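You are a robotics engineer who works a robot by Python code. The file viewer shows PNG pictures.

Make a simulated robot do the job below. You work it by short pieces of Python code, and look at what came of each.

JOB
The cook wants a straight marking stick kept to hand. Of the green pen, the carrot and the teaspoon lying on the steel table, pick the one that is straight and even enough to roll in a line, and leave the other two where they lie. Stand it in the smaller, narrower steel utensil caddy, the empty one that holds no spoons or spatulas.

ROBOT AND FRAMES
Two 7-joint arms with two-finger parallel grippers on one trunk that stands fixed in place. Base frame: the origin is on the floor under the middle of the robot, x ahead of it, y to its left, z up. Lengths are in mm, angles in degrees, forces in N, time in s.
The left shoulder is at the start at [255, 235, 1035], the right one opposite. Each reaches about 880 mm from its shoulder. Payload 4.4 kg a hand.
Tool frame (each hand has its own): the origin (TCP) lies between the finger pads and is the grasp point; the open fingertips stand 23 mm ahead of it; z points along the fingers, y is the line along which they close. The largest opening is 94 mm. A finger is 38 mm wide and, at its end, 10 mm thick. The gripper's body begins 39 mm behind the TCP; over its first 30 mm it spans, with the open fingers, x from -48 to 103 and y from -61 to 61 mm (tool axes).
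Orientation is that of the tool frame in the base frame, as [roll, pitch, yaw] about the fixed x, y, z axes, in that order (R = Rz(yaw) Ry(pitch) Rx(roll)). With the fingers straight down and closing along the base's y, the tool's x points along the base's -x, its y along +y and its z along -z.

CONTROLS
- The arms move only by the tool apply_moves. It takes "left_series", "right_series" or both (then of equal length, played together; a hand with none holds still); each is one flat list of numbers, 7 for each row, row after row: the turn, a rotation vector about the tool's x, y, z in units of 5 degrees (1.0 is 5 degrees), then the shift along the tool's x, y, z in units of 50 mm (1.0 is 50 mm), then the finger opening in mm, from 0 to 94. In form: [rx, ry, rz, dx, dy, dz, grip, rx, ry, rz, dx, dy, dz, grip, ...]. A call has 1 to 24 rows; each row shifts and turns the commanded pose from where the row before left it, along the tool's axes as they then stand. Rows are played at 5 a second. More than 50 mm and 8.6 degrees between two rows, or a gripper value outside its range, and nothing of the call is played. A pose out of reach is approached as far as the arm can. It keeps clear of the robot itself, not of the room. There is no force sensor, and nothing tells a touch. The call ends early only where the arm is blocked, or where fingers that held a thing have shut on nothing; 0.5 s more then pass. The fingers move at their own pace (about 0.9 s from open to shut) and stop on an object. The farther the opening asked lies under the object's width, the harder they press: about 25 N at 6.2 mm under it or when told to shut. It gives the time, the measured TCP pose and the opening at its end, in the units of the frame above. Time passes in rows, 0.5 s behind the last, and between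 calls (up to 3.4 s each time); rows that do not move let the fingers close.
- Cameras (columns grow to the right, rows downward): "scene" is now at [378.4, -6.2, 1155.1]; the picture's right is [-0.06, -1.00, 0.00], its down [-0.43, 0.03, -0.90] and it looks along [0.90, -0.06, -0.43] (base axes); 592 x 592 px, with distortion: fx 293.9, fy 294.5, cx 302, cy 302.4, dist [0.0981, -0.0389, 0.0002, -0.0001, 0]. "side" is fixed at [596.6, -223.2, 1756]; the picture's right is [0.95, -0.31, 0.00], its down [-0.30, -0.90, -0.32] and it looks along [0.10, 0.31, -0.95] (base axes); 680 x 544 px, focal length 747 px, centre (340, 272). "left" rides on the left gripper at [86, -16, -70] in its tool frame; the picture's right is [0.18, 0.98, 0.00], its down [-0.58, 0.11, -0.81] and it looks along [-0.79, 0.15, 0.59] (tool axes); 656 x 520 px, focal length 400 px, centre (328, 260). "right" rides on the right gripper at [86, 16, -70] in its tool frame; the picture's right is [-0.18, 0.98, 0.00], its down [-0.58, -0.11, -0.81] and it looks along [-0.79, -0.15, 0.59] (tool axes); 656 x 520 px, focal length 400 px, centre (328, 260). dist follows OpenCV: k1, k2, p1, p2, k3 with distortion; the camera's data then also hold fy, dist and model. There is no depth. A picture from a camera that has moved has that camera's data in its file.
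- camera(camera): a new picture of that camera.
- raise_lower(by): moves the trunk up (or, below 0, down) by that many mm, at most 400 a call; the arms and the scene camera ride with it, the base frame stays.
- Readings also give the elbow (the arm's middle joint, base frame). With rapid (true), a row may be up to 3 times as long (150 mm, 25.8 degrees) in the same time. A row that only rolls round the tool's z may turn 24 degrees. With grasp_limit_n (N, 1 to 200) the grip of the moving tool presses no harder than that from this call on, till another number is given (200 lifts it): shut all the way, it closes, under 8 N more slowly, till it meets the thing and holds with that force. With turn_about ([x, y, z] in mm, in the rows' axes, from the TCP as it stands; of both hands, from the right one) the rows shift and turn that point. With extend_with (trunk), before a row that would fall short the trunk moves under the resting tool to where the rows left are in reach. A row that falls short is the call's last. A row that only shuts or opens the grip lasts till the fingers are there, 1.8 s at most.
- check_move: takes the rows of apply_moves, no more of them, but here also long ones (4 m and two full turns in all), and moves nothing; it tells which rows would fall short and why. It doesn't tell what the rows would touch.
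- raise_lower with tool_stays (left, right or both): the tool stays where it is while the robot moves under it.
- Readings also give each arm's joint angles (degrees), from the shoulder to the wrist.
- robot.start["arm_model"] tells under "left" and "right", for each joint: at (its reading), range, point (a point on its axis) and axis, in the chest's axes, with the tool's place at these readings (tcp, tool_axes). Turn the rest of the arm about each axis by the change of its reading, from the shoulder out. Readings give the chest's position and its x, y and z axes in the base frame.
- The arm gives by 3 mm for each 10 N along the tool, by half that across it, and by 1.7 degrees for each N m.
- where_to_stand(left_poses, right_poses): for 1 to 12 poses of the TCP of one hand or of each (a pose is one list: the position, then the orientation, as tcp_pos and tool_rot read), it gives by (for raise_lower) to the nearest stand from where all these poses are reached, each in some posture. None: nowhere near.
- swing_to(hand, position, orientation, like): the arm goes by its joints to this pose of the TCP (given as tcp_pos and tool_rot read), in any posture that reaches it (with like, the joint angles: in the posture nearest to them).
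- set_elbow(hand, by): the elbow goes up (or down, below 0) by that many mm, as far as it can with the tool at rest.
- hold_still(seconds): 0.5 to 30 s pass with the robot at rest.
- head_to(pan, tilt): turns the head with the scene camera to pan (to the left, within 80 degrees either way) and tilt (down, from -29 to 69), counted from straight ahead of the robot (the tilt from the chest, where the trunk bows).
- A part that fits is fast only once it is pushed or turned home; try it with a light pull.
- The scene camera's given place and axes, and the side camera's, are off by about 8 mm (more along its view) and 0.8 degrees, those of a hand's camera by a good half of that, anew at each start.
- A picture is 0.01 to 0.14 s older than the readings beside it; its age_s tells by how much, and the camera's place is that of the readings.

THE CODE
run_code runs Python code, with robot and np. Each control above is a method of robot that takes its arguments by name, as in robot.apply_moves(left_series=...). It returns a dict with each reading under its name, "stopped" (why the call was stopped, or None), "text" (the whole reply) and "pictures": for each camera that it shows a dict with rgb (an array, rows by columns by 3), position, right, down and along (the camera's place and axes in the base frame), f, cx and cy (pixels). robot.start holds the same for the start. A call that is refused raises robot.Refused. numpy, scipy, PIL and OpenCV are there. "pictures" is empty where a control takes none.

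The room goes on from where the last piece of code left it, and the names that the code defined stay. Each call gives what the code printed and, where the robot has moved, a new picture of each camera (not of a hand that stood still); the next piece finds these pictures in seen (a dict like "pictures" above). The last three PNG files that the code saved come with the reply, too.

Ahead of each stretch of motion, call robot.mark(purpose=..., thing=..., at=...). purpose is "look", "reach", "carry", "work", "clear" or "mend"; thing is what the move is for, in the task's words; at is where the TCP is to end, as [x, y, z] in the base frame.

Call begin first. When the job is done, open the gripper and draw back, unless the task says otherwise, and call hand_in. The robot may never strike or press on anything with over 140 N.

Request:
begin()

```text
The code runs in /workdir/runs/start0.
t: 0.0
left_tcp_pos: [528.4, 224.2, 1113.6]
left_tool_rot: [179.9, 0.0, 180.0]
left_gripper_width: 94.2
left_joint angles: [125.0, 84.9, -34.1, 129.9, 127.1, -115.2, 85.8]
left_elbow: [477.1, 525.7, 1114.0]
right_tcp_pos: [434.4, -149.6, 1144.2]
right_tool_rot: [179.9, 0.0, -180.0]
right_gripper_width: 93.8
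right_joint angles: [136.6, 64.1, -28.5, 135.5, -38.5, 115.2, -60.6]
right_elbow: [567.8, -422.7, 1140.1]
trunk travel left (down, up): [-47.0, 342.0]
chest position: [205.5, -1.1, 1036.9]
chest axes: [[0.7386, 0.0, -0.6742], [0.0, 1.0, 0.0], [0.6742, 0.0, 0.7386]]
head pan, tilt: [-3.5, 25.7]
at 0 s; pictures: scene, right, left, side
```

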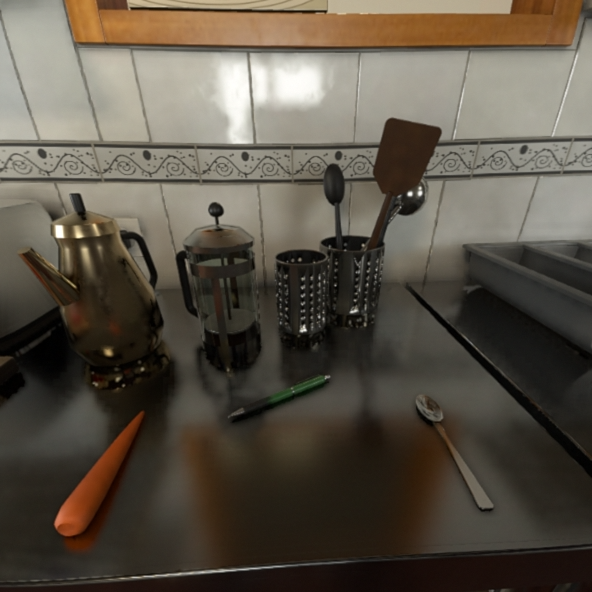

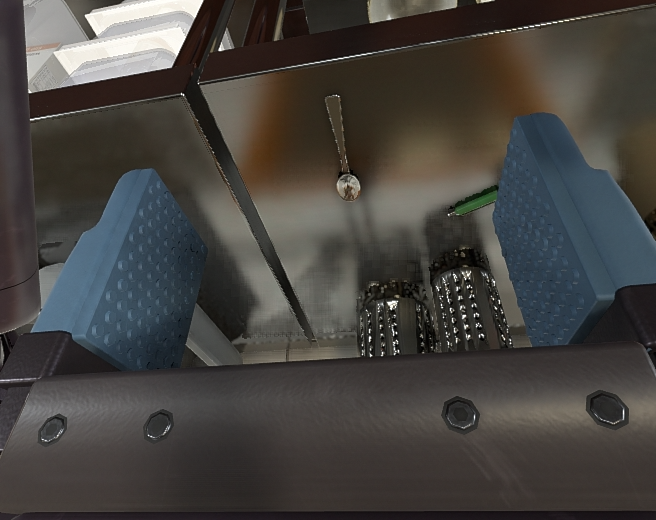

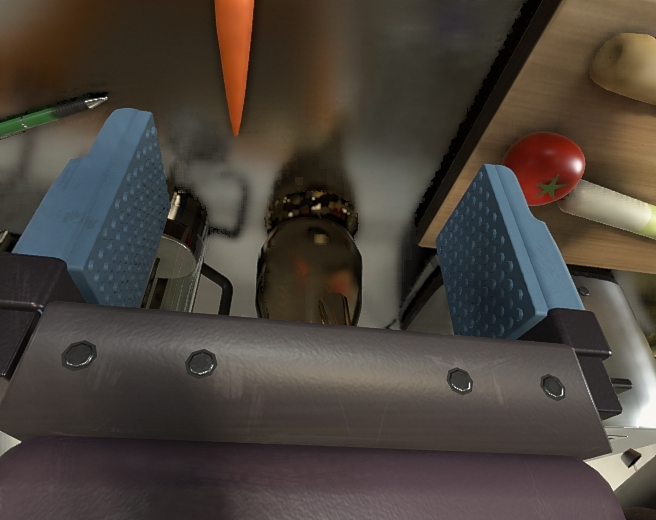

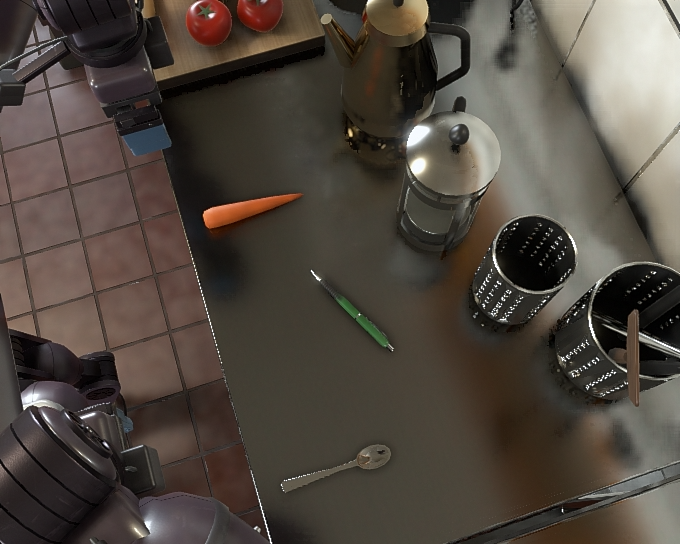

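```python
import pprint, cv2
from PIL import Image
S=robot.start
print(S.keys())
pprint.pprint(S['arm_model'])
for k,v in S['pictures'].items():
    print(k,{a:b for a,b in v.items() if a!='rgb'})
P0=S['pictures']
def crop(p,x0,y0,x1,y1,s,name):
    im=Image.fromarray(p['rgb']).crop((x0,y0,x1,y1)).resize(((x1-x0)*s,(y1-y0)*s),Image.BICUBIC); im.save(name)
crop(P0['side'],290,250,420,370,7,'a.png')
crop(P0['scene'],210,230,400,430,5,'b.png')
crop(P0['side'],450,190,620,350,6,'c.png')
```

```text
dict_keys(['stopped', 'text', 't', 'left_tcp_pos', 'left_tool_rot', 'left_gripper_width', 'left_joint angles', 'left_elbow', 'right_tcp_pos', 'right_tool_rot', 'right_gripper_width', 'right_joint angles', 'right_elbow', 'trunk travel left (down, up)', 'chest position', 'chest axes', 'head pan, tilt', 'pictures', 'arm_model'])
{'left': {'at': [125.03, 84.94, -34.06, 129.9, 127.13, -115.17, 85.83],
          'axis': [[0.0, -0.9553, -0.2955],
                   [-0.574, -0.242, 0.7823],
                   [-0.3101, -0.82, -0.4812],
                   [0.9493, -0.2942, -0.1104],
                   [0.2381, 0.9027, -0.3585],
                   [-0.7366, -0.0728, -0.6724],
                   [-0.6742, 0.0, 0.7386]],
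          'point': [[20.0, 170.8, 0.0],
                    [37.9, 234.6, 32.9],
                    [72.7, 326.7, 86.9],
                    [152.4, 526.0, 240.6],
                    [132.6, 436.2, 309.6],
                    [76.6, 224.0, 393.8],
                    [113.7, 224.0, 353.2]],
          'range': [[-66.0, 170.0],
                    [-23.0, 147.0],
                    [-147.0, 147.0],
                    [2.0, 144.0],
                    [-164.0, 164.0],
                    [-115.0, 115.0],
                    [-172.0, 172.0]],
          'slides': [False, False, False, False, False, False, False],
          'tcp': [185.8, 224.0, 274.2],
          'tool_axes': [[-0.7386, 0.0, -0.6742],
                        [0.0, 1.0, 0.0],
                        [0.6742, 0.0, -0.7386]]},
 'right': {'at': [136.6, 64.09, -28.48, 135.46, -38.52, 115.16, -60.6],
           'axis': [[0.0, -0.9553, 0.2955],
                    [0.7266, -0.203, -0.6563],
                    [0.4694, -0.5509, 0.6901],
                    [-0.7875, -0.6147, 0.045],
                    [-0.6147, 0.7886, 0.0148],
                    [-0.6438, -0.4909, -0.587],
                    [0.6737, -0.0001, -0.739]],
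           'point': [[20.0, -170.8, 0.0],
                     [35.0, -233.6, 36.0],
                     [87.7, -295.5, 113.6],
                     [198.1, -422.0, 317.3],
                     [131.5, -334.3, 350.6],
                     [-12.9, -148.9, 354.1],
                     [24.1, -148.9, 313.4]],
           'range': [[-66.0, 170.0],
                     [-23.0, 147.0],
                     [-147.0, 147.0],
                     [2.0, 144.0],
                     [-164.0, 164.0],
                     [-115.0, 115.0],
                     [-172.0, 172.0]],
           'slides': [False, False, False, False, False, False, False],
           'tcp': [96.2, -148.9, 234.4],
           'tool_axes': [[-0.739, 0.0, -0.6737],
                         [0.0, 1.0, -0.0001],
                         [0.6737, -0.0001, -0.739]]}}
scene {'position': array([ 378.4,   -6.2, 1155.1]), 'right': array([-0.0615, -0.9981,  0.    ]), 'down': array([-0.4326,  0.0267, -0.9012]), 'along': array([ 0.8995, -0.0555, -0.4334]), 'f': 293.9, 'cx': 302.0, 'cy': 302.4, 'fy': 294.5, 'dist': array([ 0.0981, -0.0389,  0.0002, -0.0001,  0.    ]), 'model': 'radial', 'age_s': 0.037}
right {'position': array([ 347.8, -132.3, 1215.3]), 'right': array([ 1.835e-01,  9.830e-01, -7.000e-04]), 'down': array([ 0.583 , -0.1082,  0.8053]), 'along': array([ 0.7916, -0.148 , -0.593 ]), 'f': 399.8, 'cx': 328.0, 'cy': 260.0, 'age_s': 0.044}
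left {'position': array([ 440.2,  207.1, 1183.7]), 'right': array([-1.835e-01,  9.830e-01,  6.000e-04]), 'down': array([0.5817, 0.1081, 0.8062]), 'along': array([ 0.7924,  0.1484, -0.5917]), 'f': 399.8, 'cx': 328.0, 'cy': 260.0, 'age_s': 0.029}
side {'position': array([ 596.6, -223.2, 1756. ]), 'right': array([ 0.9499, -0.3125,  0.    ]), 'down': array([-0.2958, -0.899 , -0.3229]), 'along': array([ 0.1009,  0.3067, -0.9464]), 'f': 747.3, 'cx': 340.0, 'cy': 272.0, 'age_s': 0.046}
at 0 s; pictures: a.png, b.png, c.png
```

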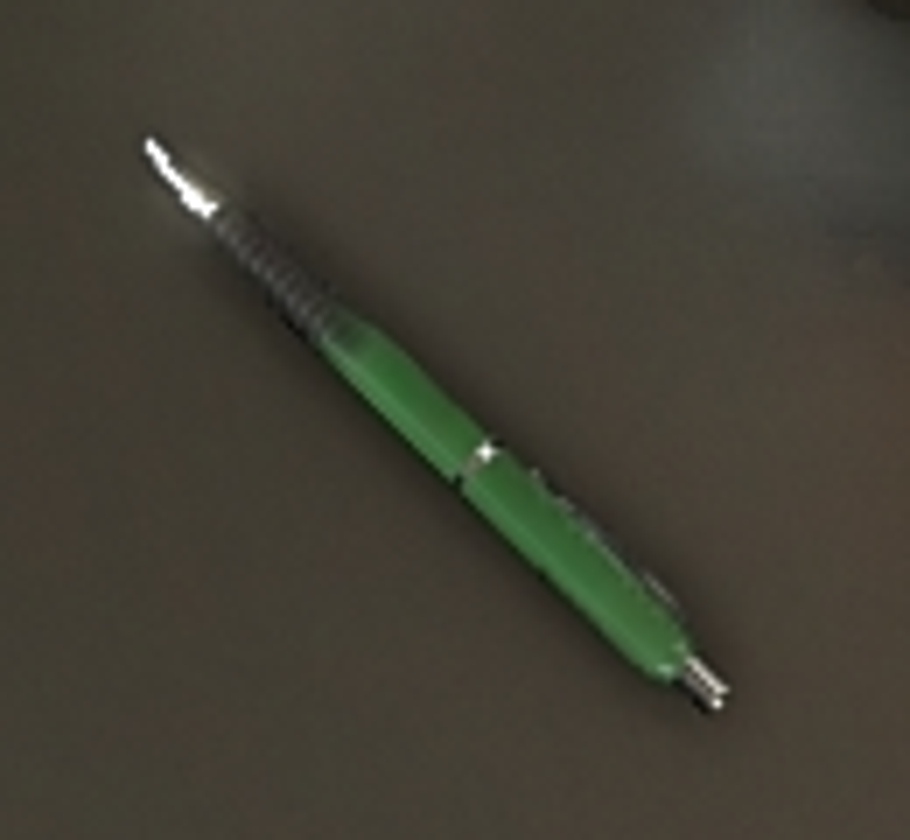

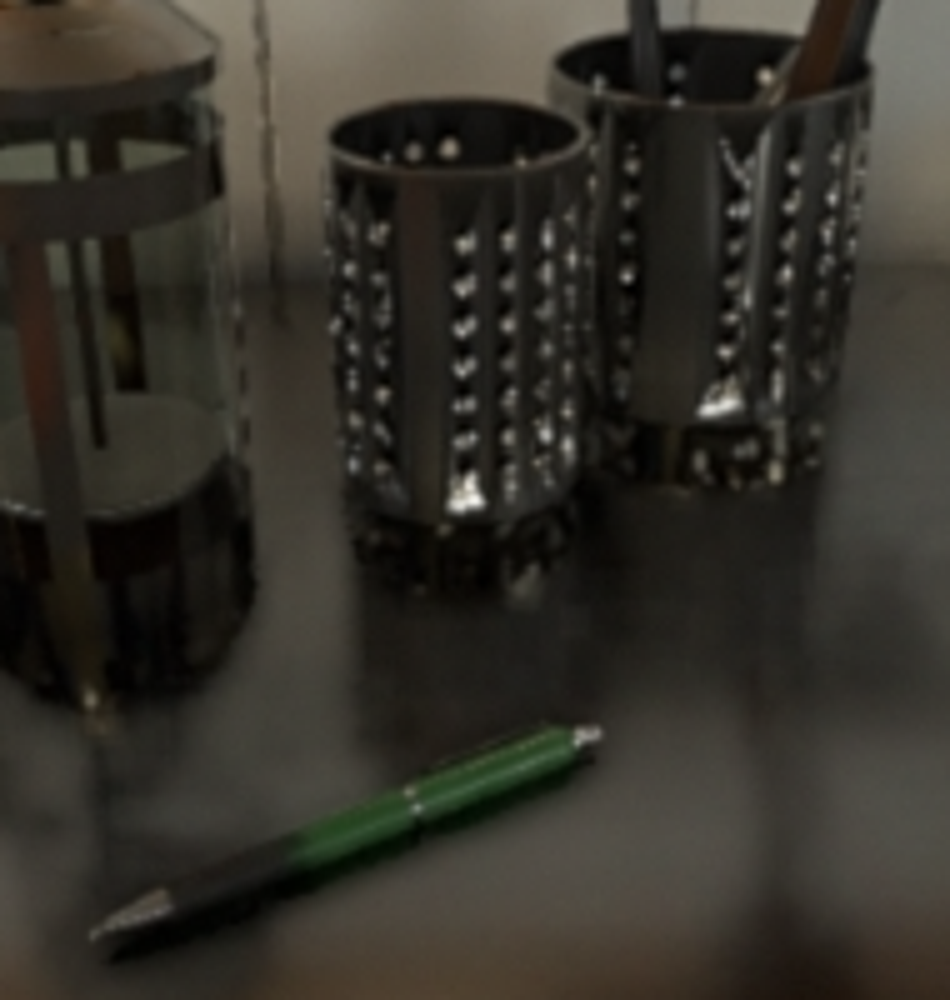

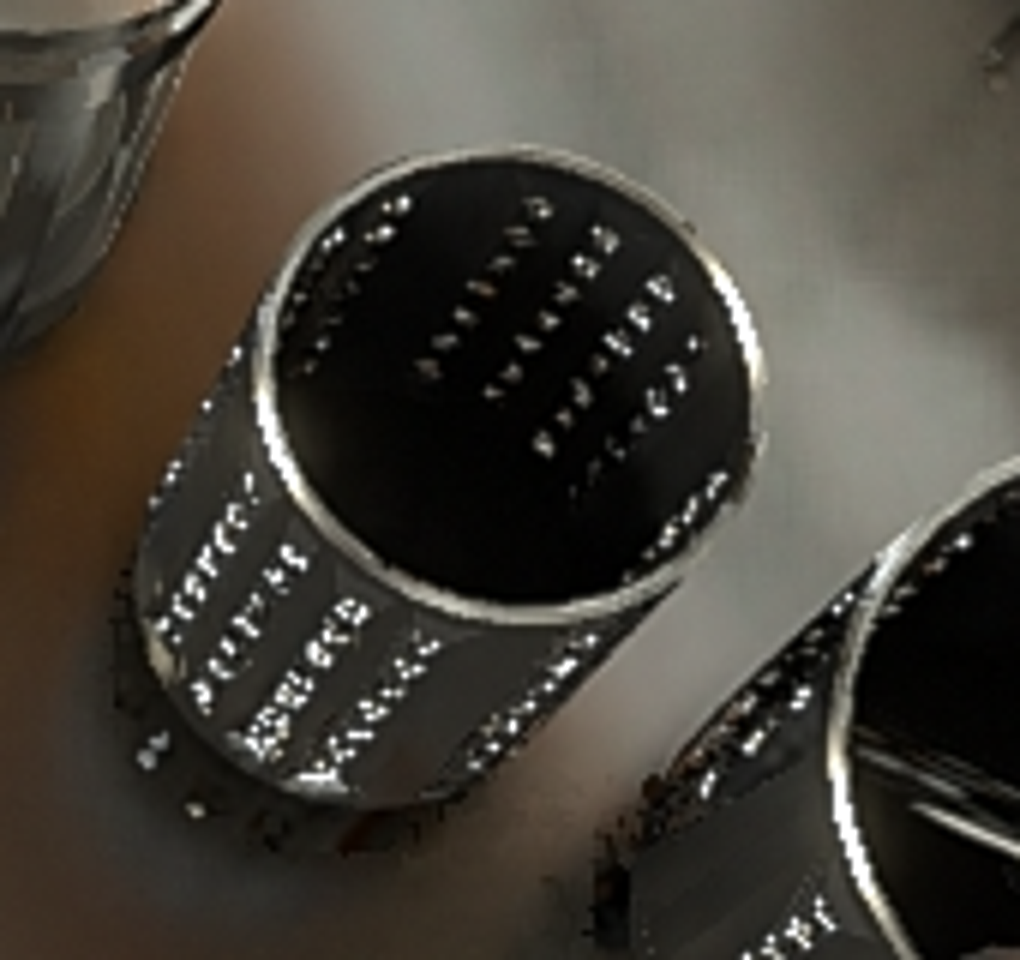

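```python
def ray(p,u,v):
    if 'dist' in p:
        K=np.array([[p['f'],0,p['cx']],[0,p['fy'],p['cy']],[0,0,1]])
        x,y=cv2.undistortPoints(np.array([[[u,v]]],float),K,np.array(p['dist']))[0,0]
    else: x,y=(u-p['cx'])/p['f'],(v-p['cy'])/p['f']
    d=x*np.array(p['right'])+y*np.array(p['down'])+np.array(p['along'])
    return np.array(p['position'],float),d/np.linalg.norm(d)
def proj(p,X):
    d=np.array(X,float)-p['position']
    x,y,z=d@p['right'],d@p['down'],d@p['along']
    x/=z;y/=z
    if 'dist' in p:
        k1,k2,p1,p2,k3=p['dist'];r=x*x+y*y;s=1+k1*r+k2*r*r
        x,y=x*s+2*p1*x*y+p2*(r+2*x*x),y*s+p1*(r+2*y*y)+2*p2*x*y
    return np.array([p['cx']+p['f']*x,p['cy']+p.get('fy',p['f'])*y])
def tri(*rs):
    A=np.zeros((3,3));b=np.zeros(3)
    for o,d in rs:
        M=np.eye(3)-np.outer(d,d);A+=M;b+=M@o
    X=np.linalg.solve(A,b)
    return X.round(1),[round(float(np.linalg.norm(np.cross(X-o,d))),1) for o,d in rs]
def onz(r,z):
    o,d=r; return o+d*(z-o[2])/d[2]
sd,sc,L,Rr=P0['side'],P0['scene'],P0['left'],P0['right']
print('tip',tri(ray(sd,290+148/7,250+140/7),ray(sc,210+90/5,230+938/5)))
print('btn',tri(ray(sd,290+722/7,250+702/7),ray(sc,210+602/5,230+733/5)))
print('ring',tri(ray(sd,290+475/7,250+462/7),ray(sc,210+414/5,230+807/5)))
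print('rim c',tri(ray(sd,450+512/6,190+384/6),ray(sc,210+458/5,230+138/5)))
print('carrot tip',tri(ray(sd,303,195),ray(sc,143,411)), tri(ray(sd,303,195),ray(L,236,136)),tri(ray(sc,143,411),ray(L,236,136)))
print('spoon end',tri(ray(sd,282,487),ray(sc,487,508)), tri(ray(sd,282,487),ray(Rr,332,96)),tri(ray(sc,487,508),ray(Rr,332,96)))
crop(L,0,70,140,160,7,'a.png');crop(Rr,420,170,530,360,5,'b.png');crop(sc,160,100,460,380,3,'c.png')
```

```text
tip (array([657.2,  73.4, 867. ]), [5.1, 5.1])
btn (array([716.8, -60.3, 875.6]), [8.4, 8.4])
ring (array([691.4,  -5.7, 873.7]), [7.7, 7.7])
rim c (array([ 881.1,  -31.1, 1002.7]), [5.7, 5.7])
carrot tip (array([679.3, 180.2, 863.3]), [1.9, 1.9]) (array([675. , 169.7, 885.1]), [3.1, 3.1]) (array([670. , 168.7, 879.3]), [5.5, 5.5])
spoon end (array([ 540.1, -169. ,  879.5]), [10.2, 10.2]) (array([ 547.5, -164.3,  883.5]), [1.8, 1.8]) (array([ 526.3, -163. ,  904.6]), [6.9, 6.9])
at 0 s; pictures: a.png, b.png, c.png
```

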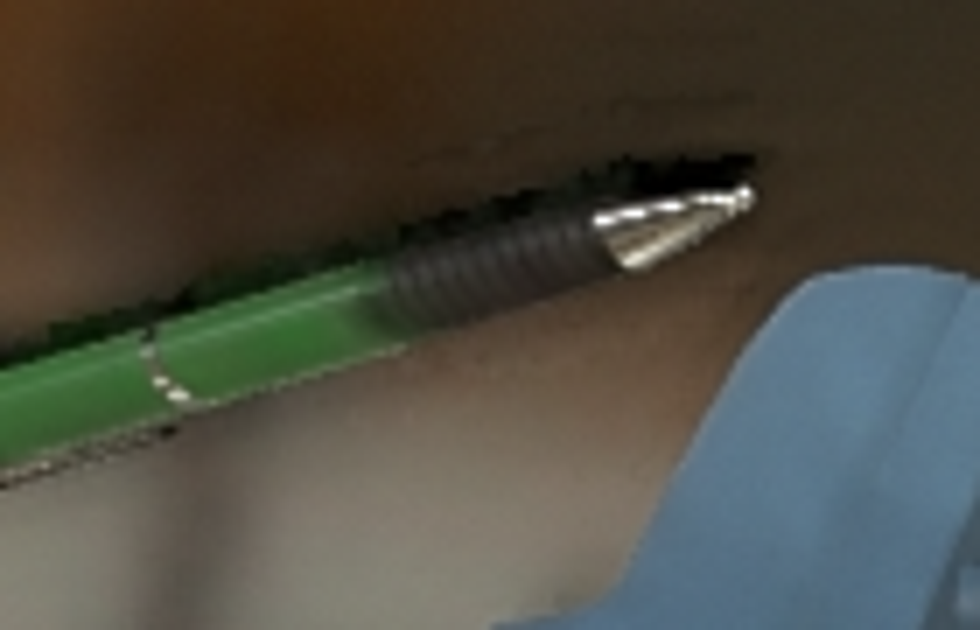

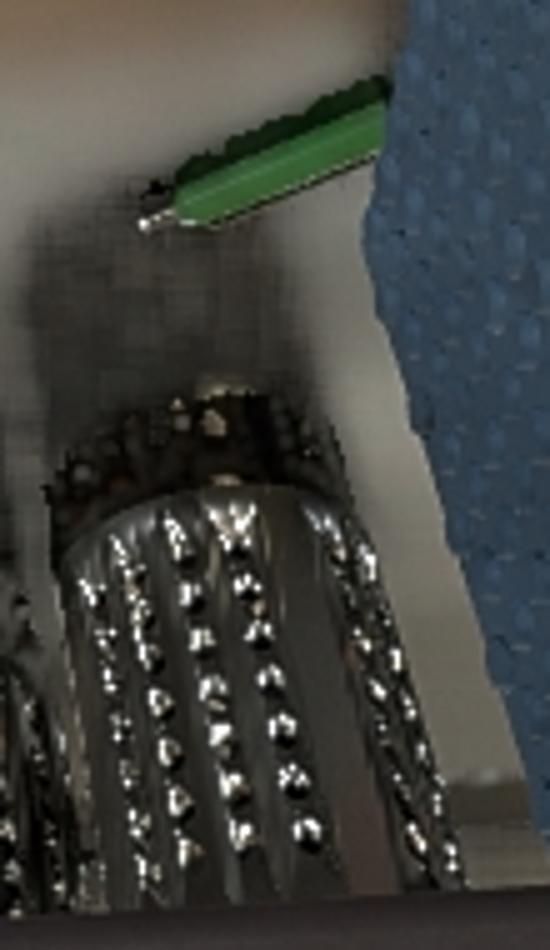

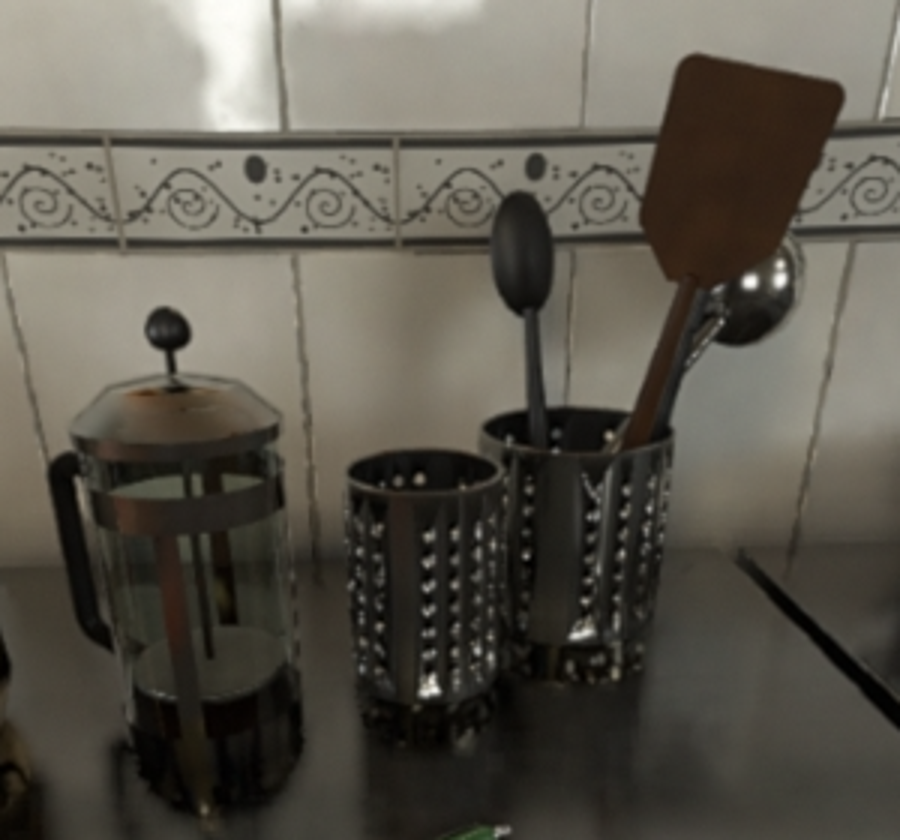

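```python
from PIL import ImageDraw
def sheet(items,name,h=14,s=10,cols=4):
    W=2*h*s; rows=(len(items)+cols-1)//cols
    out=Image.new('RGB',(W*cols,W*rows))
    for i,(p,u,v) in enumerate(items):
        x0,y0=int(round(u))-h,int(round(v))-h
        im=Image.fromarray((255*(p['rgb']/255.)**0.7).astype(np.uint8)).crop((x0,y0,x0+2*h,y0+2*h)).resize((W,W),Image.BICUBIC)
        d=ImageDraw.Draw(im);X,Y=(u-x0)*s,(v-y0)*s
        d.ellipse((X-4,Y-4,X+4,Y+4),outline=(0,255,255));d.text((3,3),f'{i}: {u:.1f},{v:.1f}',fill=(255,255,0));d.rectangle((0,0,W-1,W-1),outline=(255,255,255))
        out.paste(im,((i%cols)*W,(i//cols)*W))
    out.save(name)
sheet([(sd,303,195),(sc,143,411),(L,236,136),(sd,282,487),(sc,487,508),(Rr,332,96),(sd,374,457),(sc,429,408),(Rr,348,187),(sd,459,133),(sc,216,209.5),(sd,326,19),(sc,25,253),(sd,633,312),(sd,636,404),(sc,390,119)],'a.png')
crop(Rr,470,90,656,360,4,'b.png');crop(Rr,20,150,230,390,4,'c.png')
```

```text
at 0 s; pictures: a.png, b.png, c.png
```

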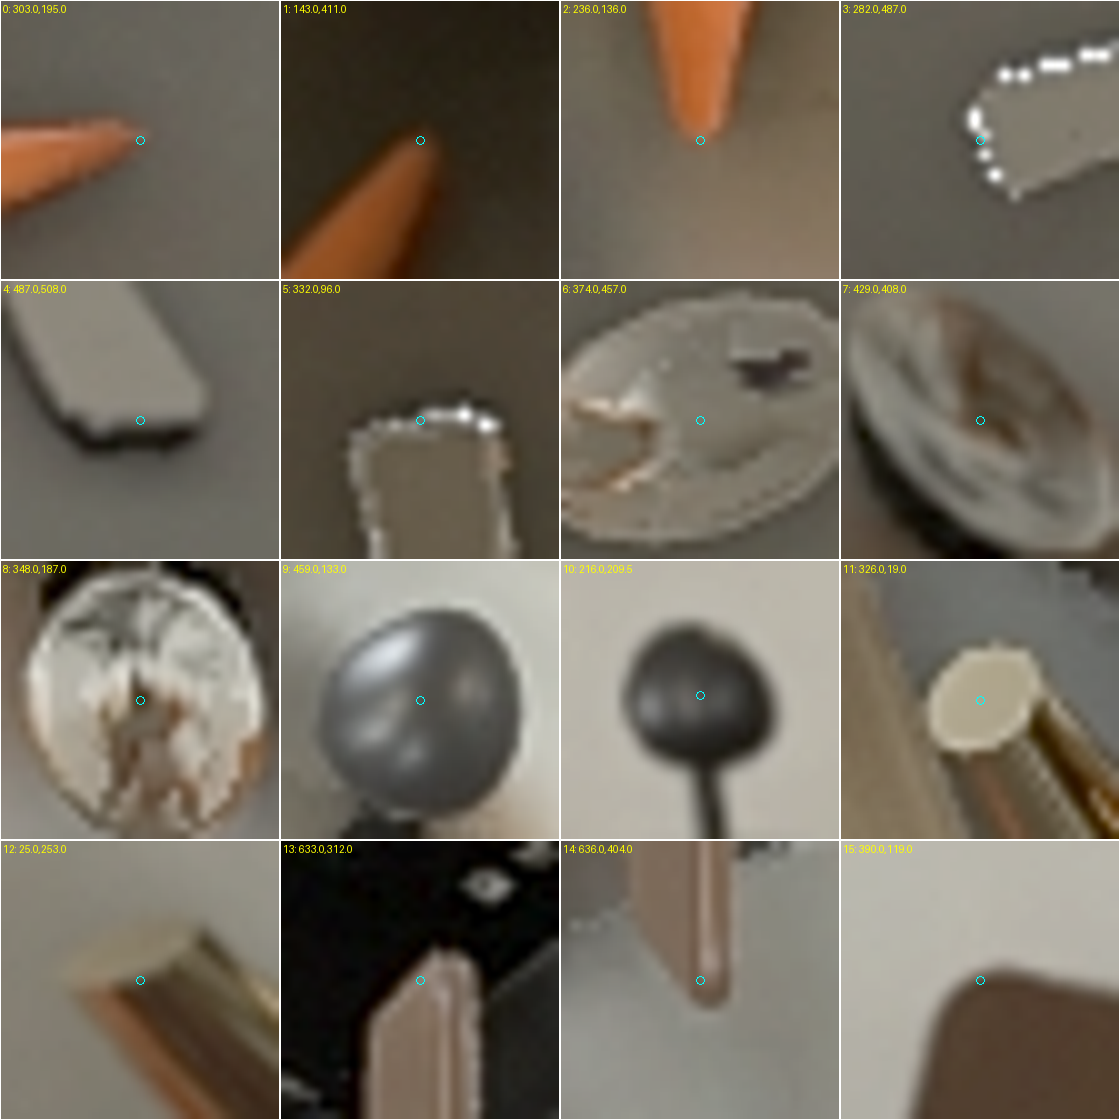

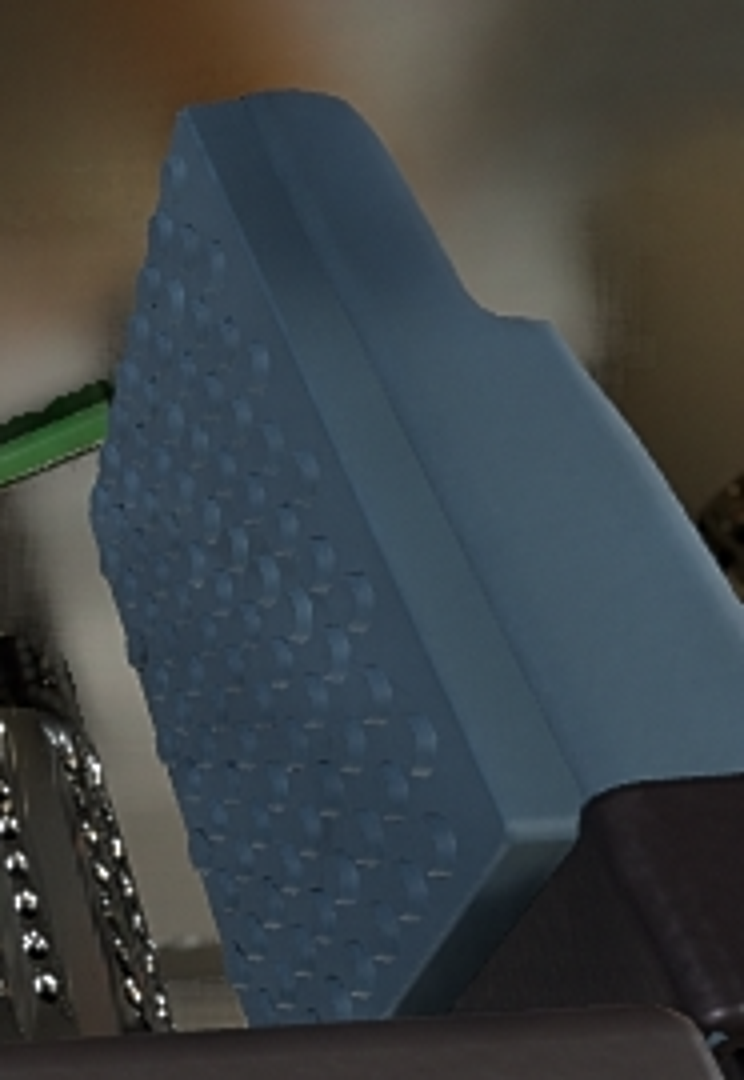

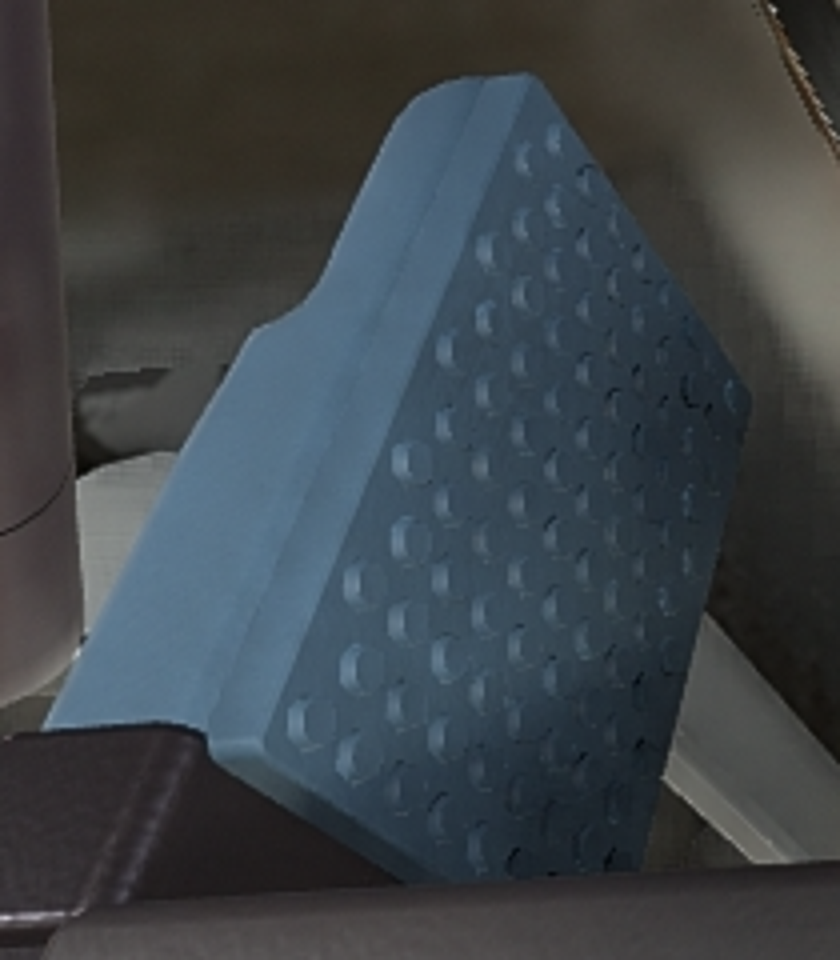

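```python
from scipy.spatial.transform import Rotation as Ro, Slerp
from scipy.optimize import least_squares
def corr(p,c):
    M=np.array([p['right'],p['down'],p['along']]).T
    M2=M@Ro.from_rotvec(np.radians(c[3:6])).as_matrix()
    q=dict(p);q['position']=p['position']+M@c[:3];q['right'],q['down'],q['along']=M2.T
    return q
views={'sd':('side',sd),'sc':('scene',sc),'L':('left',L),'R':('right',Rr)}
obs={'tip':{'sd':(311.1,270),'sc':(228,417.6),'L':(107.6,98)},
'ring':{'sd':(357.6,316.3),'sc':(292.8,391.4),'L':(24.3,122.6)},
'btn':{'sd':(393.3,350.3),'sc':(330.4,376.6),'R':(447.8,215)},
'ctip':{'sd':(303,194.5),'sc':(143.7,410.5),'L':(236,136)},
'send':{'sd':(282,487),'sc':(487.5,508.5),'R':(332.5,96)},
'bowl':{'sd':(374,457),'sc':(429,408),'R':(348.5,187.3)},
'knob':{'sd':(459.2,134.3),'sc':(216,209.7)},
'spout':{'sd':(326.3,19),'sc':(24.3,250.7)},
'spatL':{'sd':(636,311),'sc':(390,119.5)},
'spatR':{'sd':(637,405),'sc':(440,129)},
'rim':{'sd':(535.3,254),'sc':(301.6,257.6)}}
R0=Ro.from_euler('xyz',S['right_tool_rot'],degrees=True);T0=np.array(S['right_tcp_pos'])
# finger corners in the tool frame
for (u,v),y in [((470+182/4,90+108/4),47),((470+93/4,90+505/4),47),((470+510/4,90+832/4),47),((20+531/4,150+72/4),-47),((20+753/4,150+398/4),-47),((20+262/4,150+750/4),-47)]:
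    o,d=ray(Rr,u,v);o=R0.inv().apply(o-T0);d=R0.inv().apply(d);print((o+d*(y-o[1])/d[1]).round(1))
print('cam in tool',R0.inv().apply(Rr['position']-T0))
cams=['side','scene','left','right']
def BA(extra=None,show=True):
    names=list(obs)
    X0=np.concatenate([tri(*[ray(views[k][1],*uv) for k,uv in obs[n].items()])[0] for n in names])
    def res(x):
        C={c:x[6*i:6*i+6] for i,c in enumerate(cams)};X=dict(zip(names,x[24:].reshape(-1,3)))
        V={k:corr(p,C[c]) for k,(c,p) in views.items()}
        r=[]
        for n in names:
            for k,uv in obs[n].items(): r+=list((proj(V[k],X[n])-uv)/(1.5 if n.startswith('spat') else 0.7))
        for c in cams:
            s=1 if c in('side','scene') else .55
            r+=list(C[c]/(s*np.array([4.6,4.6,7,.46,.46,.46])))
        r+=[(X['tip'][2]-X['btn'][2])/1.0,(X['ring'][2]-X['btn'][2])/.7,(X['ring'][2]-3-X['send'][2])/3]
        if extra: r+=extra(C,X,V)
        return np.array(r)
    s=least_squares(res,np.concatenate([np.zeros(24),X0]))
    sig=np.sqrt(np.diag(np.linalg.inv(s.jac.T@s.jac)))
    C={c:s.x[6*i:6*i+6] for i,c in enumerate(cams)};X=dict(zip(names,s.x[24:].reshape(-1,3)))
    if show:
        print('cost',s.cost)
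        for c in cams: print(c,C[c].round(2))
        for n,sg in zip(names,sig[24:].reshape(-1,3)): print(n,X[n].round(1),sg.round(1))
    return C,X
C,X=BA()
print(np.linalg.norm(X['tip']-X['btn']))
sdc=corr(sd,C['side']);scc=corr(sc,C['scene'])
for uv in [(450+256/6,190+380/6),(450+767/6,190+385/6),(450+512/6,190+146/6),(450+530/6,190+622/6)]:
    q=onz(ray(sdc,*uv),X['rim'][2]);print(q.round(1),np.linalg.norm(q-X['rim']))
print('base front',onz(ray(scc,210+462/5,230+522/5),X['ring'][2]-6))
```

```text
[30.1 47.   3.4]
[-1.8 47.   3.9]
[ 29.6  47.  -40.6]
[ 19.7 -47.   19.1]
[-18.9 -47.   18.6]
[ 19.9 -47.  -34.5]
cam in tool [ 86.6         17.4240665  -71.06969753]
cost 9.371803192276138
side [-1.78  0.09 -2.01 -0.32 -0.31 -0.12]
scene [-3.76 -4.96  8.9   0.57 -0.25  0.22]
left [-0.21  0.04 -1.4  -0.01 -0.09  0.17]
right [-0.93 -1.57  0.84  0.16 -0.02 -0.17]
tip [647.7  67.5 892.3] [3.5 2.1 4. ]
ring [683.7  -6.7 892.7] [3.7 2.2 4. ]
btn [710.2 -59.1 892.6] [3.9 2.3 4. ]
ctip [667.9 167.5 890.6] [3.9 2.4 4.5]
send [ 541.  -166.2  889.1] [3.  2.5 4.2]
bowl [ 649.2 -167.4  890.8] [3.5 2.6 4. ]
knob [ 817.2   88.7 1097.6] [4.4 2.4 3.1]
spout [ 740.4  283.7 1063.8] [4.2 3.2 3.4]
spatL [ 855.3 -147.3 1204.3] [4.5 2.8 3.3]
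spatR [ 832.3 -211.3 1189.1] [4.4 3.  3.4]
rim [ 871.4  -30.  1012.8] [4.8 2.4 3.7]
141.17245707194755
[ 828.9  -15.3 1012.8] 45.0525256055099
[ 914.1  -44.1 1012.8] 44.95396343601406
[ 889.1   12.1 1012.8] 45.691345926541615
[ 857.4  -71.6 1012.8] 43.79820067375495
base front [830.38941929 -28.54364345 886.74026956]
at 0 s; pictures: none, as the robot has not moved
```

```python
sheet([(Rr,515.5,117),(Rr,493.2,216.2),(Rr,597.5,298),(Rr,152.7,168),(Rr,208.2,249.5),(Rr,85.5,337.5),(L,152,112),(L,172,208),(L,72,290),(L,484,164),(L,435,243),(L,546,316)],'a.png')
crop(L,0,90,200,330,4,'b.png');crop(L,420,150,620,360,4,'c.png')
```

```text
at 0 s; pictures: a.png, b.png, c.png
```

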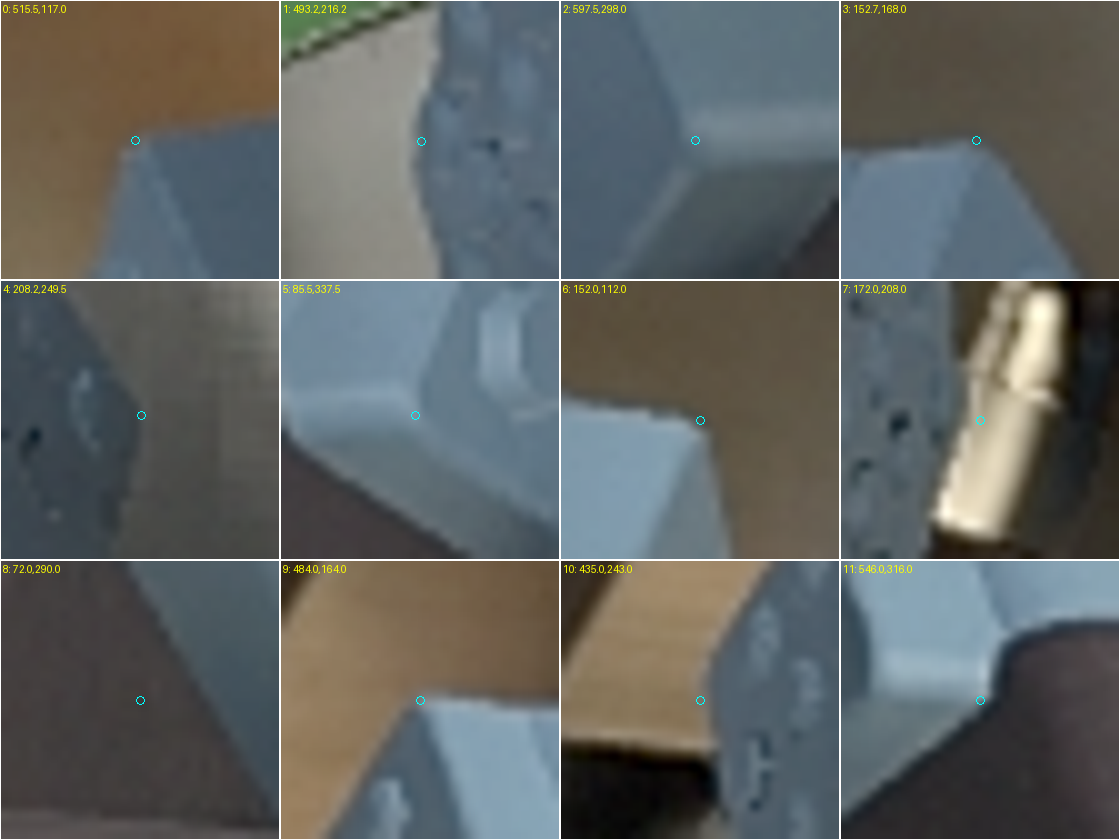

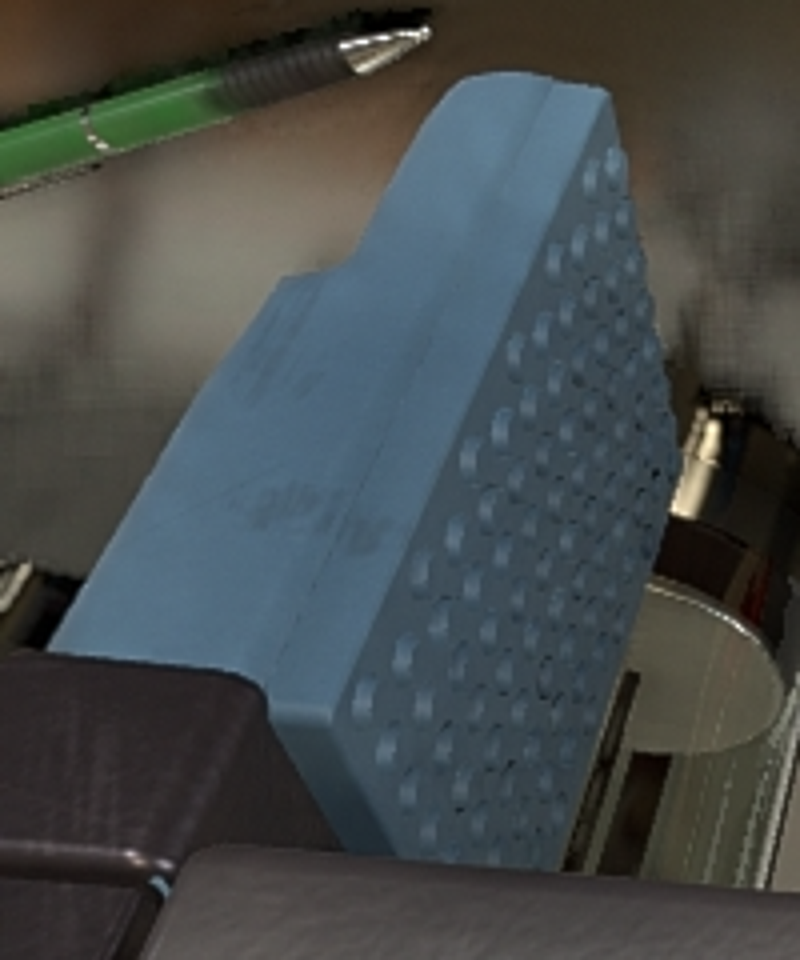

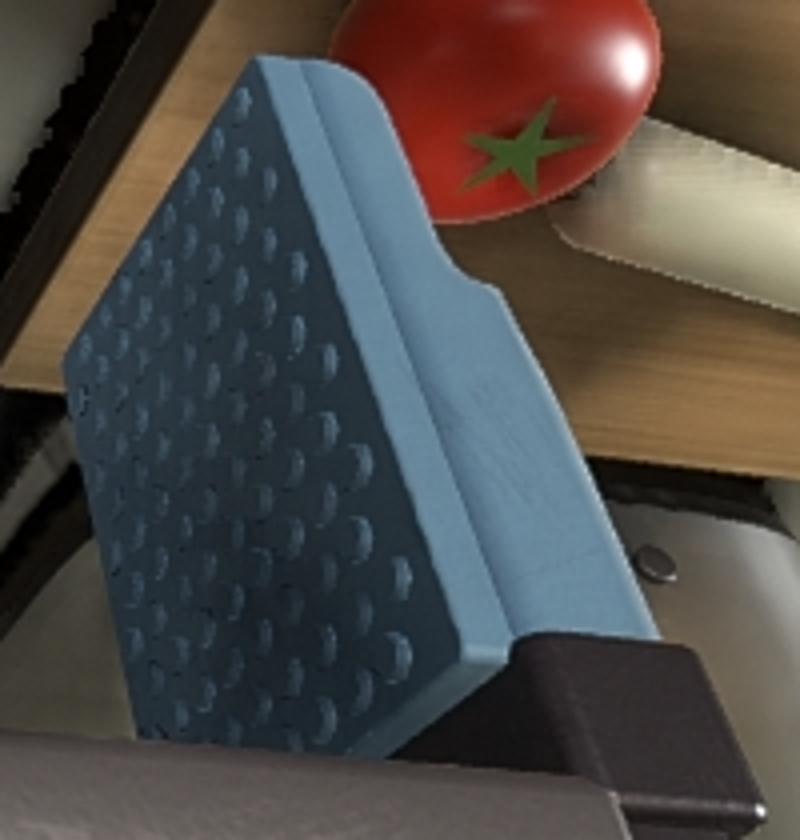

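```python
RL0=Ro.from_euler('xyz',S['left_tool_rot'],degrees=True);TL0=np.array(S['left_tcp_pos'])
fing=[('R',(515,116.7),1,1,1),('R',(493.2,216.5),-1,1,1),('R',(597,298),1,1,0),('R',(152.9,167.7),1,-1,1),('R',(208.4,249.5),-1,-1,1),('R',(85.2,337.5),1,-1,0),
('L',(152.5,112),1,-1,1),('L',(171,210),-1,-1,1),('L',(82.5,270),1,-1,0),('L',(484,163.5),1,1,1),('L',(435.3,241),-1,1,1),('L',(535.5,313.5),1,1,0)]
def BA(show=True):
    names=list(obs)
    X0=np.concatenate([tri(*[ray(views[k][1],*uv) for k,uv in obs[n].items()])[0] for n in names])
    def res(x):
        C={c:x[6*i:6*i+6] for i,c in enumerate(cams)};X=dict(zip(names,x[34:].reshape(-1,3)))
        hw,ho,zt,zb=x[24:28]
        V={k:corr(p,C[c]) for k,(c,p) in views.items()}
        r=[]
        for n in names:
            for k,uv in obs[n].items(): r+=list((proj(V[k],X[n])-uv)/(1.5 if n.startswith('spat') or k[-1].isdigit() else 0.7))
        for c in cams:
            s=1 if c in('side','scene') else .55
            r+=list(C[c]/(s*np.array([4.6,4.6,8,.46,.46,.46])))
        r+=[(X['tip'][2]-X['btn'][2])/1.0,(X['ring'][2]-X['btn'][2])/.7,(X['ring'][2]-3-X['send'][2])/3]
        r+=[(hw-19)/.5,(ho-47.5)/1,(zt-23)/1]+list(x[28:34]/.7)
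        for k,uv,sx,sy,t in fing:
            Rk,Tk=(R0,T0+x[28:31]) if k=='R' else (RL0,TL0+x[31:34])
            r+=list((proj(V[k],Tk+Rk.apply([sx*hw,sy*ho,zt if t else zb]))-uv)/1.0)
        return np.array(r)
    s=least_squares(res,np.concatenate([np.zeros(24),[19,47,23,-33],np.zeros(6),X0]))
    sig=np.sqrt(np.diag(np.linalg.inv(s.jac.T@s.jac)))
    C={c:s.x[6*i:6*i+6] for i,c in enumerate(cams)};X=dict(zip(names,s.x[34:].reshape(-1,3)))
    if show:
        print('cost',s.cost,s.x[24:34].round(1))
        for c in cams: print(c,C[c].round(2))
        for n,sg in zip(names,sig[34:].reshape(-1,3)): print(n,X[n].round(1),sg.round(1))
    return C,X
C,X=BA()
print(np.linalg.norm(X['tip']-X['btn']))
```

```text
cost 19.892056167211543 [ 18.9  48.3  22.9 -28.9  -0.2   0.3   0.2   0.1  -0.4  -0.2]
side [-0.31 -0.43 -7.08 -0.35 -0.09 -0.12]
scene [-2.59 -4.51 11.63  0.45 -0.36  0.12]
left [ 3.62  1.83 -2.44  0.07 -0.06  0.14]
right [-2.34 -3.72  6.27 -0.04  0.01 -0.43]
tip [652.4  67.7 886.7] [2.3 1.1 2.6]
ring [688.7  -7.7 887.6] [2.4 1.2 2.6]
btn [715.6 -60.6 887.3] [2.5 1.2 2.6]
ctip [673.8 169.9 883.5] [2.6 1.1 3.1]
send [ 544.4 -168.7  885. ] [2.  1.3 2.9]
bowl [ 653.8 -169.8  886. ] [2.4 1.4 2.8]
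knob [ 823.6   89.5 1094.4] [2.9 1.6 2.5]
spout [ 746.1  286.8 1060.1] [3.  2.1 2.8]
spatL [ 862.  -149.  1202.1] [3.1 2.  3. ]
spatR [ 838.7 -213.8 1186.7] [3.  2.1 3. ]
rim [ 878.9  -30.7 1008.5] [3.1 1.6 2.9]
142.94684422891012
at 0 s; pictures: none, as the robot has not moved
```

```python
def pose(r): return np.array(r['right_tcp_pos'],float),Ro.from_euler('xyz',r['right_tool_rot'],degrees=True)
def rows(p0,R0_,path):
    out=[];p,R=p0,R0_
    for q,Q,g in path:
        out+=list(np.degrees((R.inv()*Q).as_rotvec())/5)+list(R.inv().apply(q-p)/50)+[g];p,R=q,Q
    return [float(v) for v in out]
def frame(x,z):
    x=np.array(x,float);z=np.array(z,float);return Ro.from_matrix(np.array([x,np.cross(z,x),z]).T)
def bez(ps,t):
    ps=[np.array(p,float) for p in ps]
    while len(ps)>1: ps=[a+(b-a)*t for a,b in zip(ps,ps[1:])]
    return ps[0]
def sl(A,B,t): return A*Ro.from_rotvec((A.inv()*B).as_rotvec()*t)
def ease(t): return .5*t+.5*(3*t*t-2*t**3)
def Rplace(h,lean):
    h,l=np.radians(h),np.radians(lean);f=np.array([np.cos(h),np.sin(h),0]);dn=np.array([0,0,-1.])
    return frame(np.cos(l)*dn-np.sin(l)*f,np.cos(l)*f+np.sin(l)*dn)
d=X['tip']-X['btn'];d[2]=0;d/=np.linalg.norm(d)
Rg=frame(d,[0,0,-1]);pg=X['btn']+13*d;pg[2]=905.5
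print(d,pg,Rg.as_euler('xyz',degrees=True))
ppre=pg+[0,0,55]
N=14
path1=[(bez([T0,[600,-90,1130],ppre+[0,0,90],ppre],ease(i/N)),sl(R0,Rg,ease(i/N)),94-(94-44)*min(1,i/10)) for i in range(1,N+1)]
print(robot.check_move(right_series=rows(T0,R0,path1))['text'])
for h,l in [(10,15),(20,15),(20,0),(30,15)]:
    Rp=Rplace(h,l)
    print(h,l,robot.check_move(right_series=rows(T0,R0,path1+[(pg,Rg,44),(pg+[0,0,60],Rg,10),(np.array([760,-45,1120.]),sl(Rg,Rp,.6),10),(np.array([865,-35,1170.]),Rp,10),(np.array([865,-35,1035.]),Rp,10)]))['text'])
```

```text
[-0.44187696  0.89707567  0.        ] [709.84413371 -48.91022467 905.5       ] [180.           0.         116.22369987]
every row is in reach
10 15 every row is in reach
20 15 every row is in reach
20 0 right hand would fall short: row 19 (row 19: joint 5 at its end (1 is at the shoulder); short by 108.0 mm and 0.0 degrees; another posture of the arm reaches the last pose; with extend_with the robot looks for a place from which the rows are in reach)
30 15 every row is in reach
at 0 s; pictures: scene, side
```

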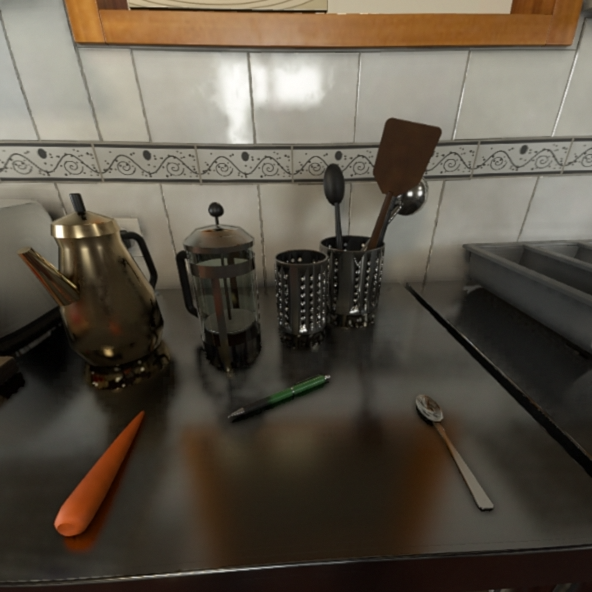

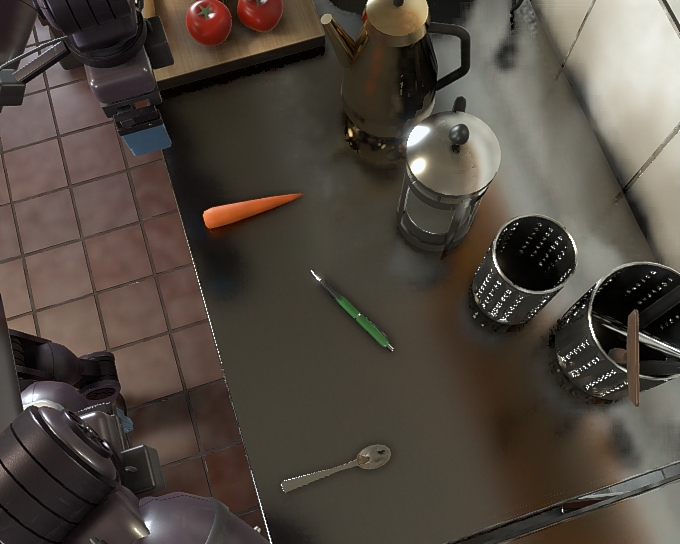

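```python
robot.mark(purpose="reach",thing="green pen",at=[float(v) for v in pg])
r=robot.apply_moves(right_series=rows(T0,R0,path1))
print(r['text'])
```

```text
t: 3.4
left_tcp_pos: [528.3, 224.1, 1113.8]
left_tool_rot: [179.9, 0.0, 180.0]
left_gripper_width: 94.2
left_joint angles: [124.8, 84.9, -34.1, 129.9, 127.0, -115.1, 85.7]
left_elbow: [478.3, 524.1, 1112.4]
right_tcp_pos: [710.1, -45.8, 958.9]
right_tool_rot: [-180.0, 0.0, 116.0]
right_gripper_width: 43.6
right_joint angles: [133.5, 56.7, -74.4, 102.8, -80.9, 93.8, -39.6]
right_elbow: [599.6, -372.5, 1098.1]
right joints allow a turn about the tool's z of: [210.0, -130.0]
trunk travel left (down, up): [-47.0, 342.0]
chest position: [204.5, -1.5, 1037.1]
chest axes: [[0.7403, 0.0001, -0.6723], [0.0, 1.0, 0.0001], [0.6723, 0.0, 0.7403]]
head pan, tilt: [-3.5, 25.7]
at 3 s; pictures: scene, right, side
```

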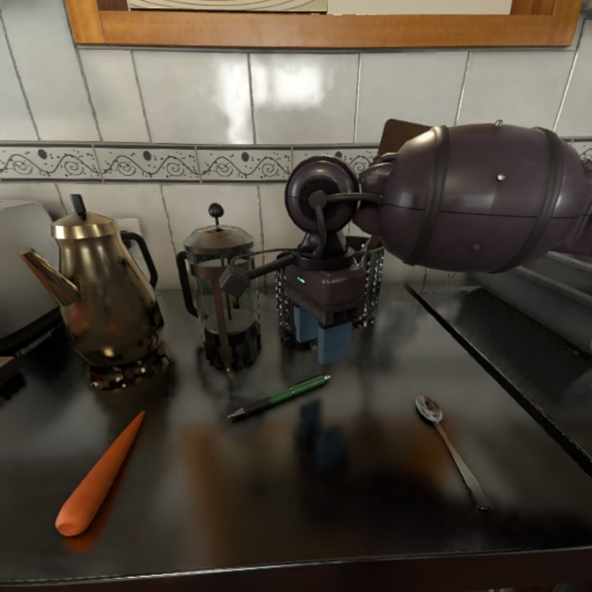

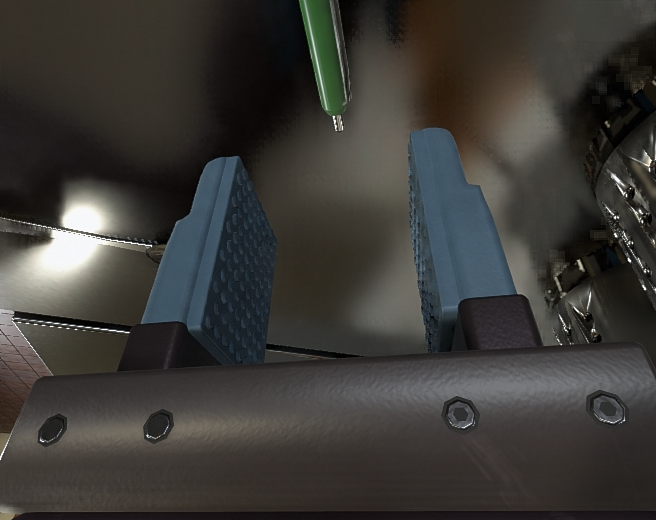

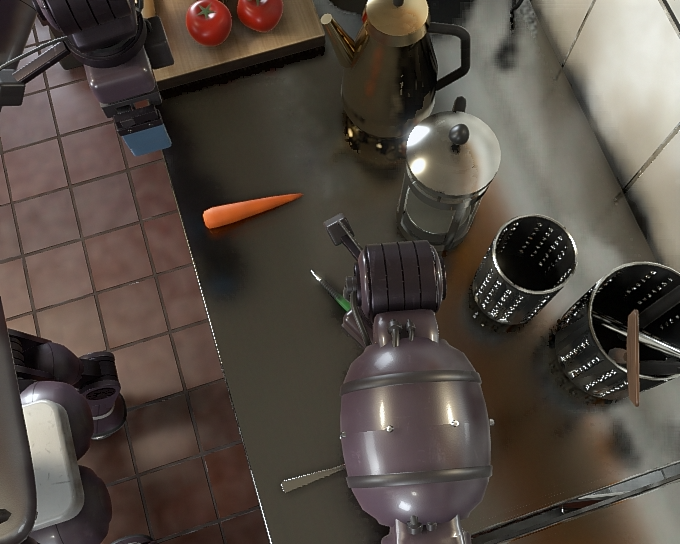

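```python
P1=dict(seen);r1=r;T1,R1=pose(r)
print('cam in tool',R1.inv().apply(P1['right']['position']-T1), P1['scene']['position'],P1['scene']['along'])
crop(P1['right'],270,0,400,150,6,'a.png')
g=dict(P1['scene']);g['rgb']=(255*(g['rgb']/255.)**0.6).astype(np.uint8)
crop(g,260,290,380,490,6,'b.png')
rc=corr(P1['right'],C['right']);s1=corr(P1['scene'],C['scene'])
print(proj(rc,X['btn']),proj(rc,X['ring']))
it=[]
for sy in(1,-1):
    for sx,z in[(1,22.9),(-1,22.9),(1,-28.9)]:
        it.append((P1['right'],*proj(rc,T1+R1.apply([18.9*sx,23.2*sy,z]))))
for sy in(1,-1):
    for sx in(1,-1): it.append((P1['scene'],*proj(s1,T1+R1.apply([18.9*sx,23.2*sy,22.9]))))
it+=[(P1['scene'],*proj(s1,X['btn'])),(P1['right'],*proj(rc,X['btn']))]
sheet(it,'c.png')
```

```text
cam in tool [ 86.90958076  14.79610667 -70.8       ] [ 377.8   -6.3 1156. ] [ 0.8995 -0.0554 -0.4334]
[342.36417538 137.0095818 ] [307.67790478 -32.78401753]
at 3 s; pictures: a.png, b.png, c.png
```

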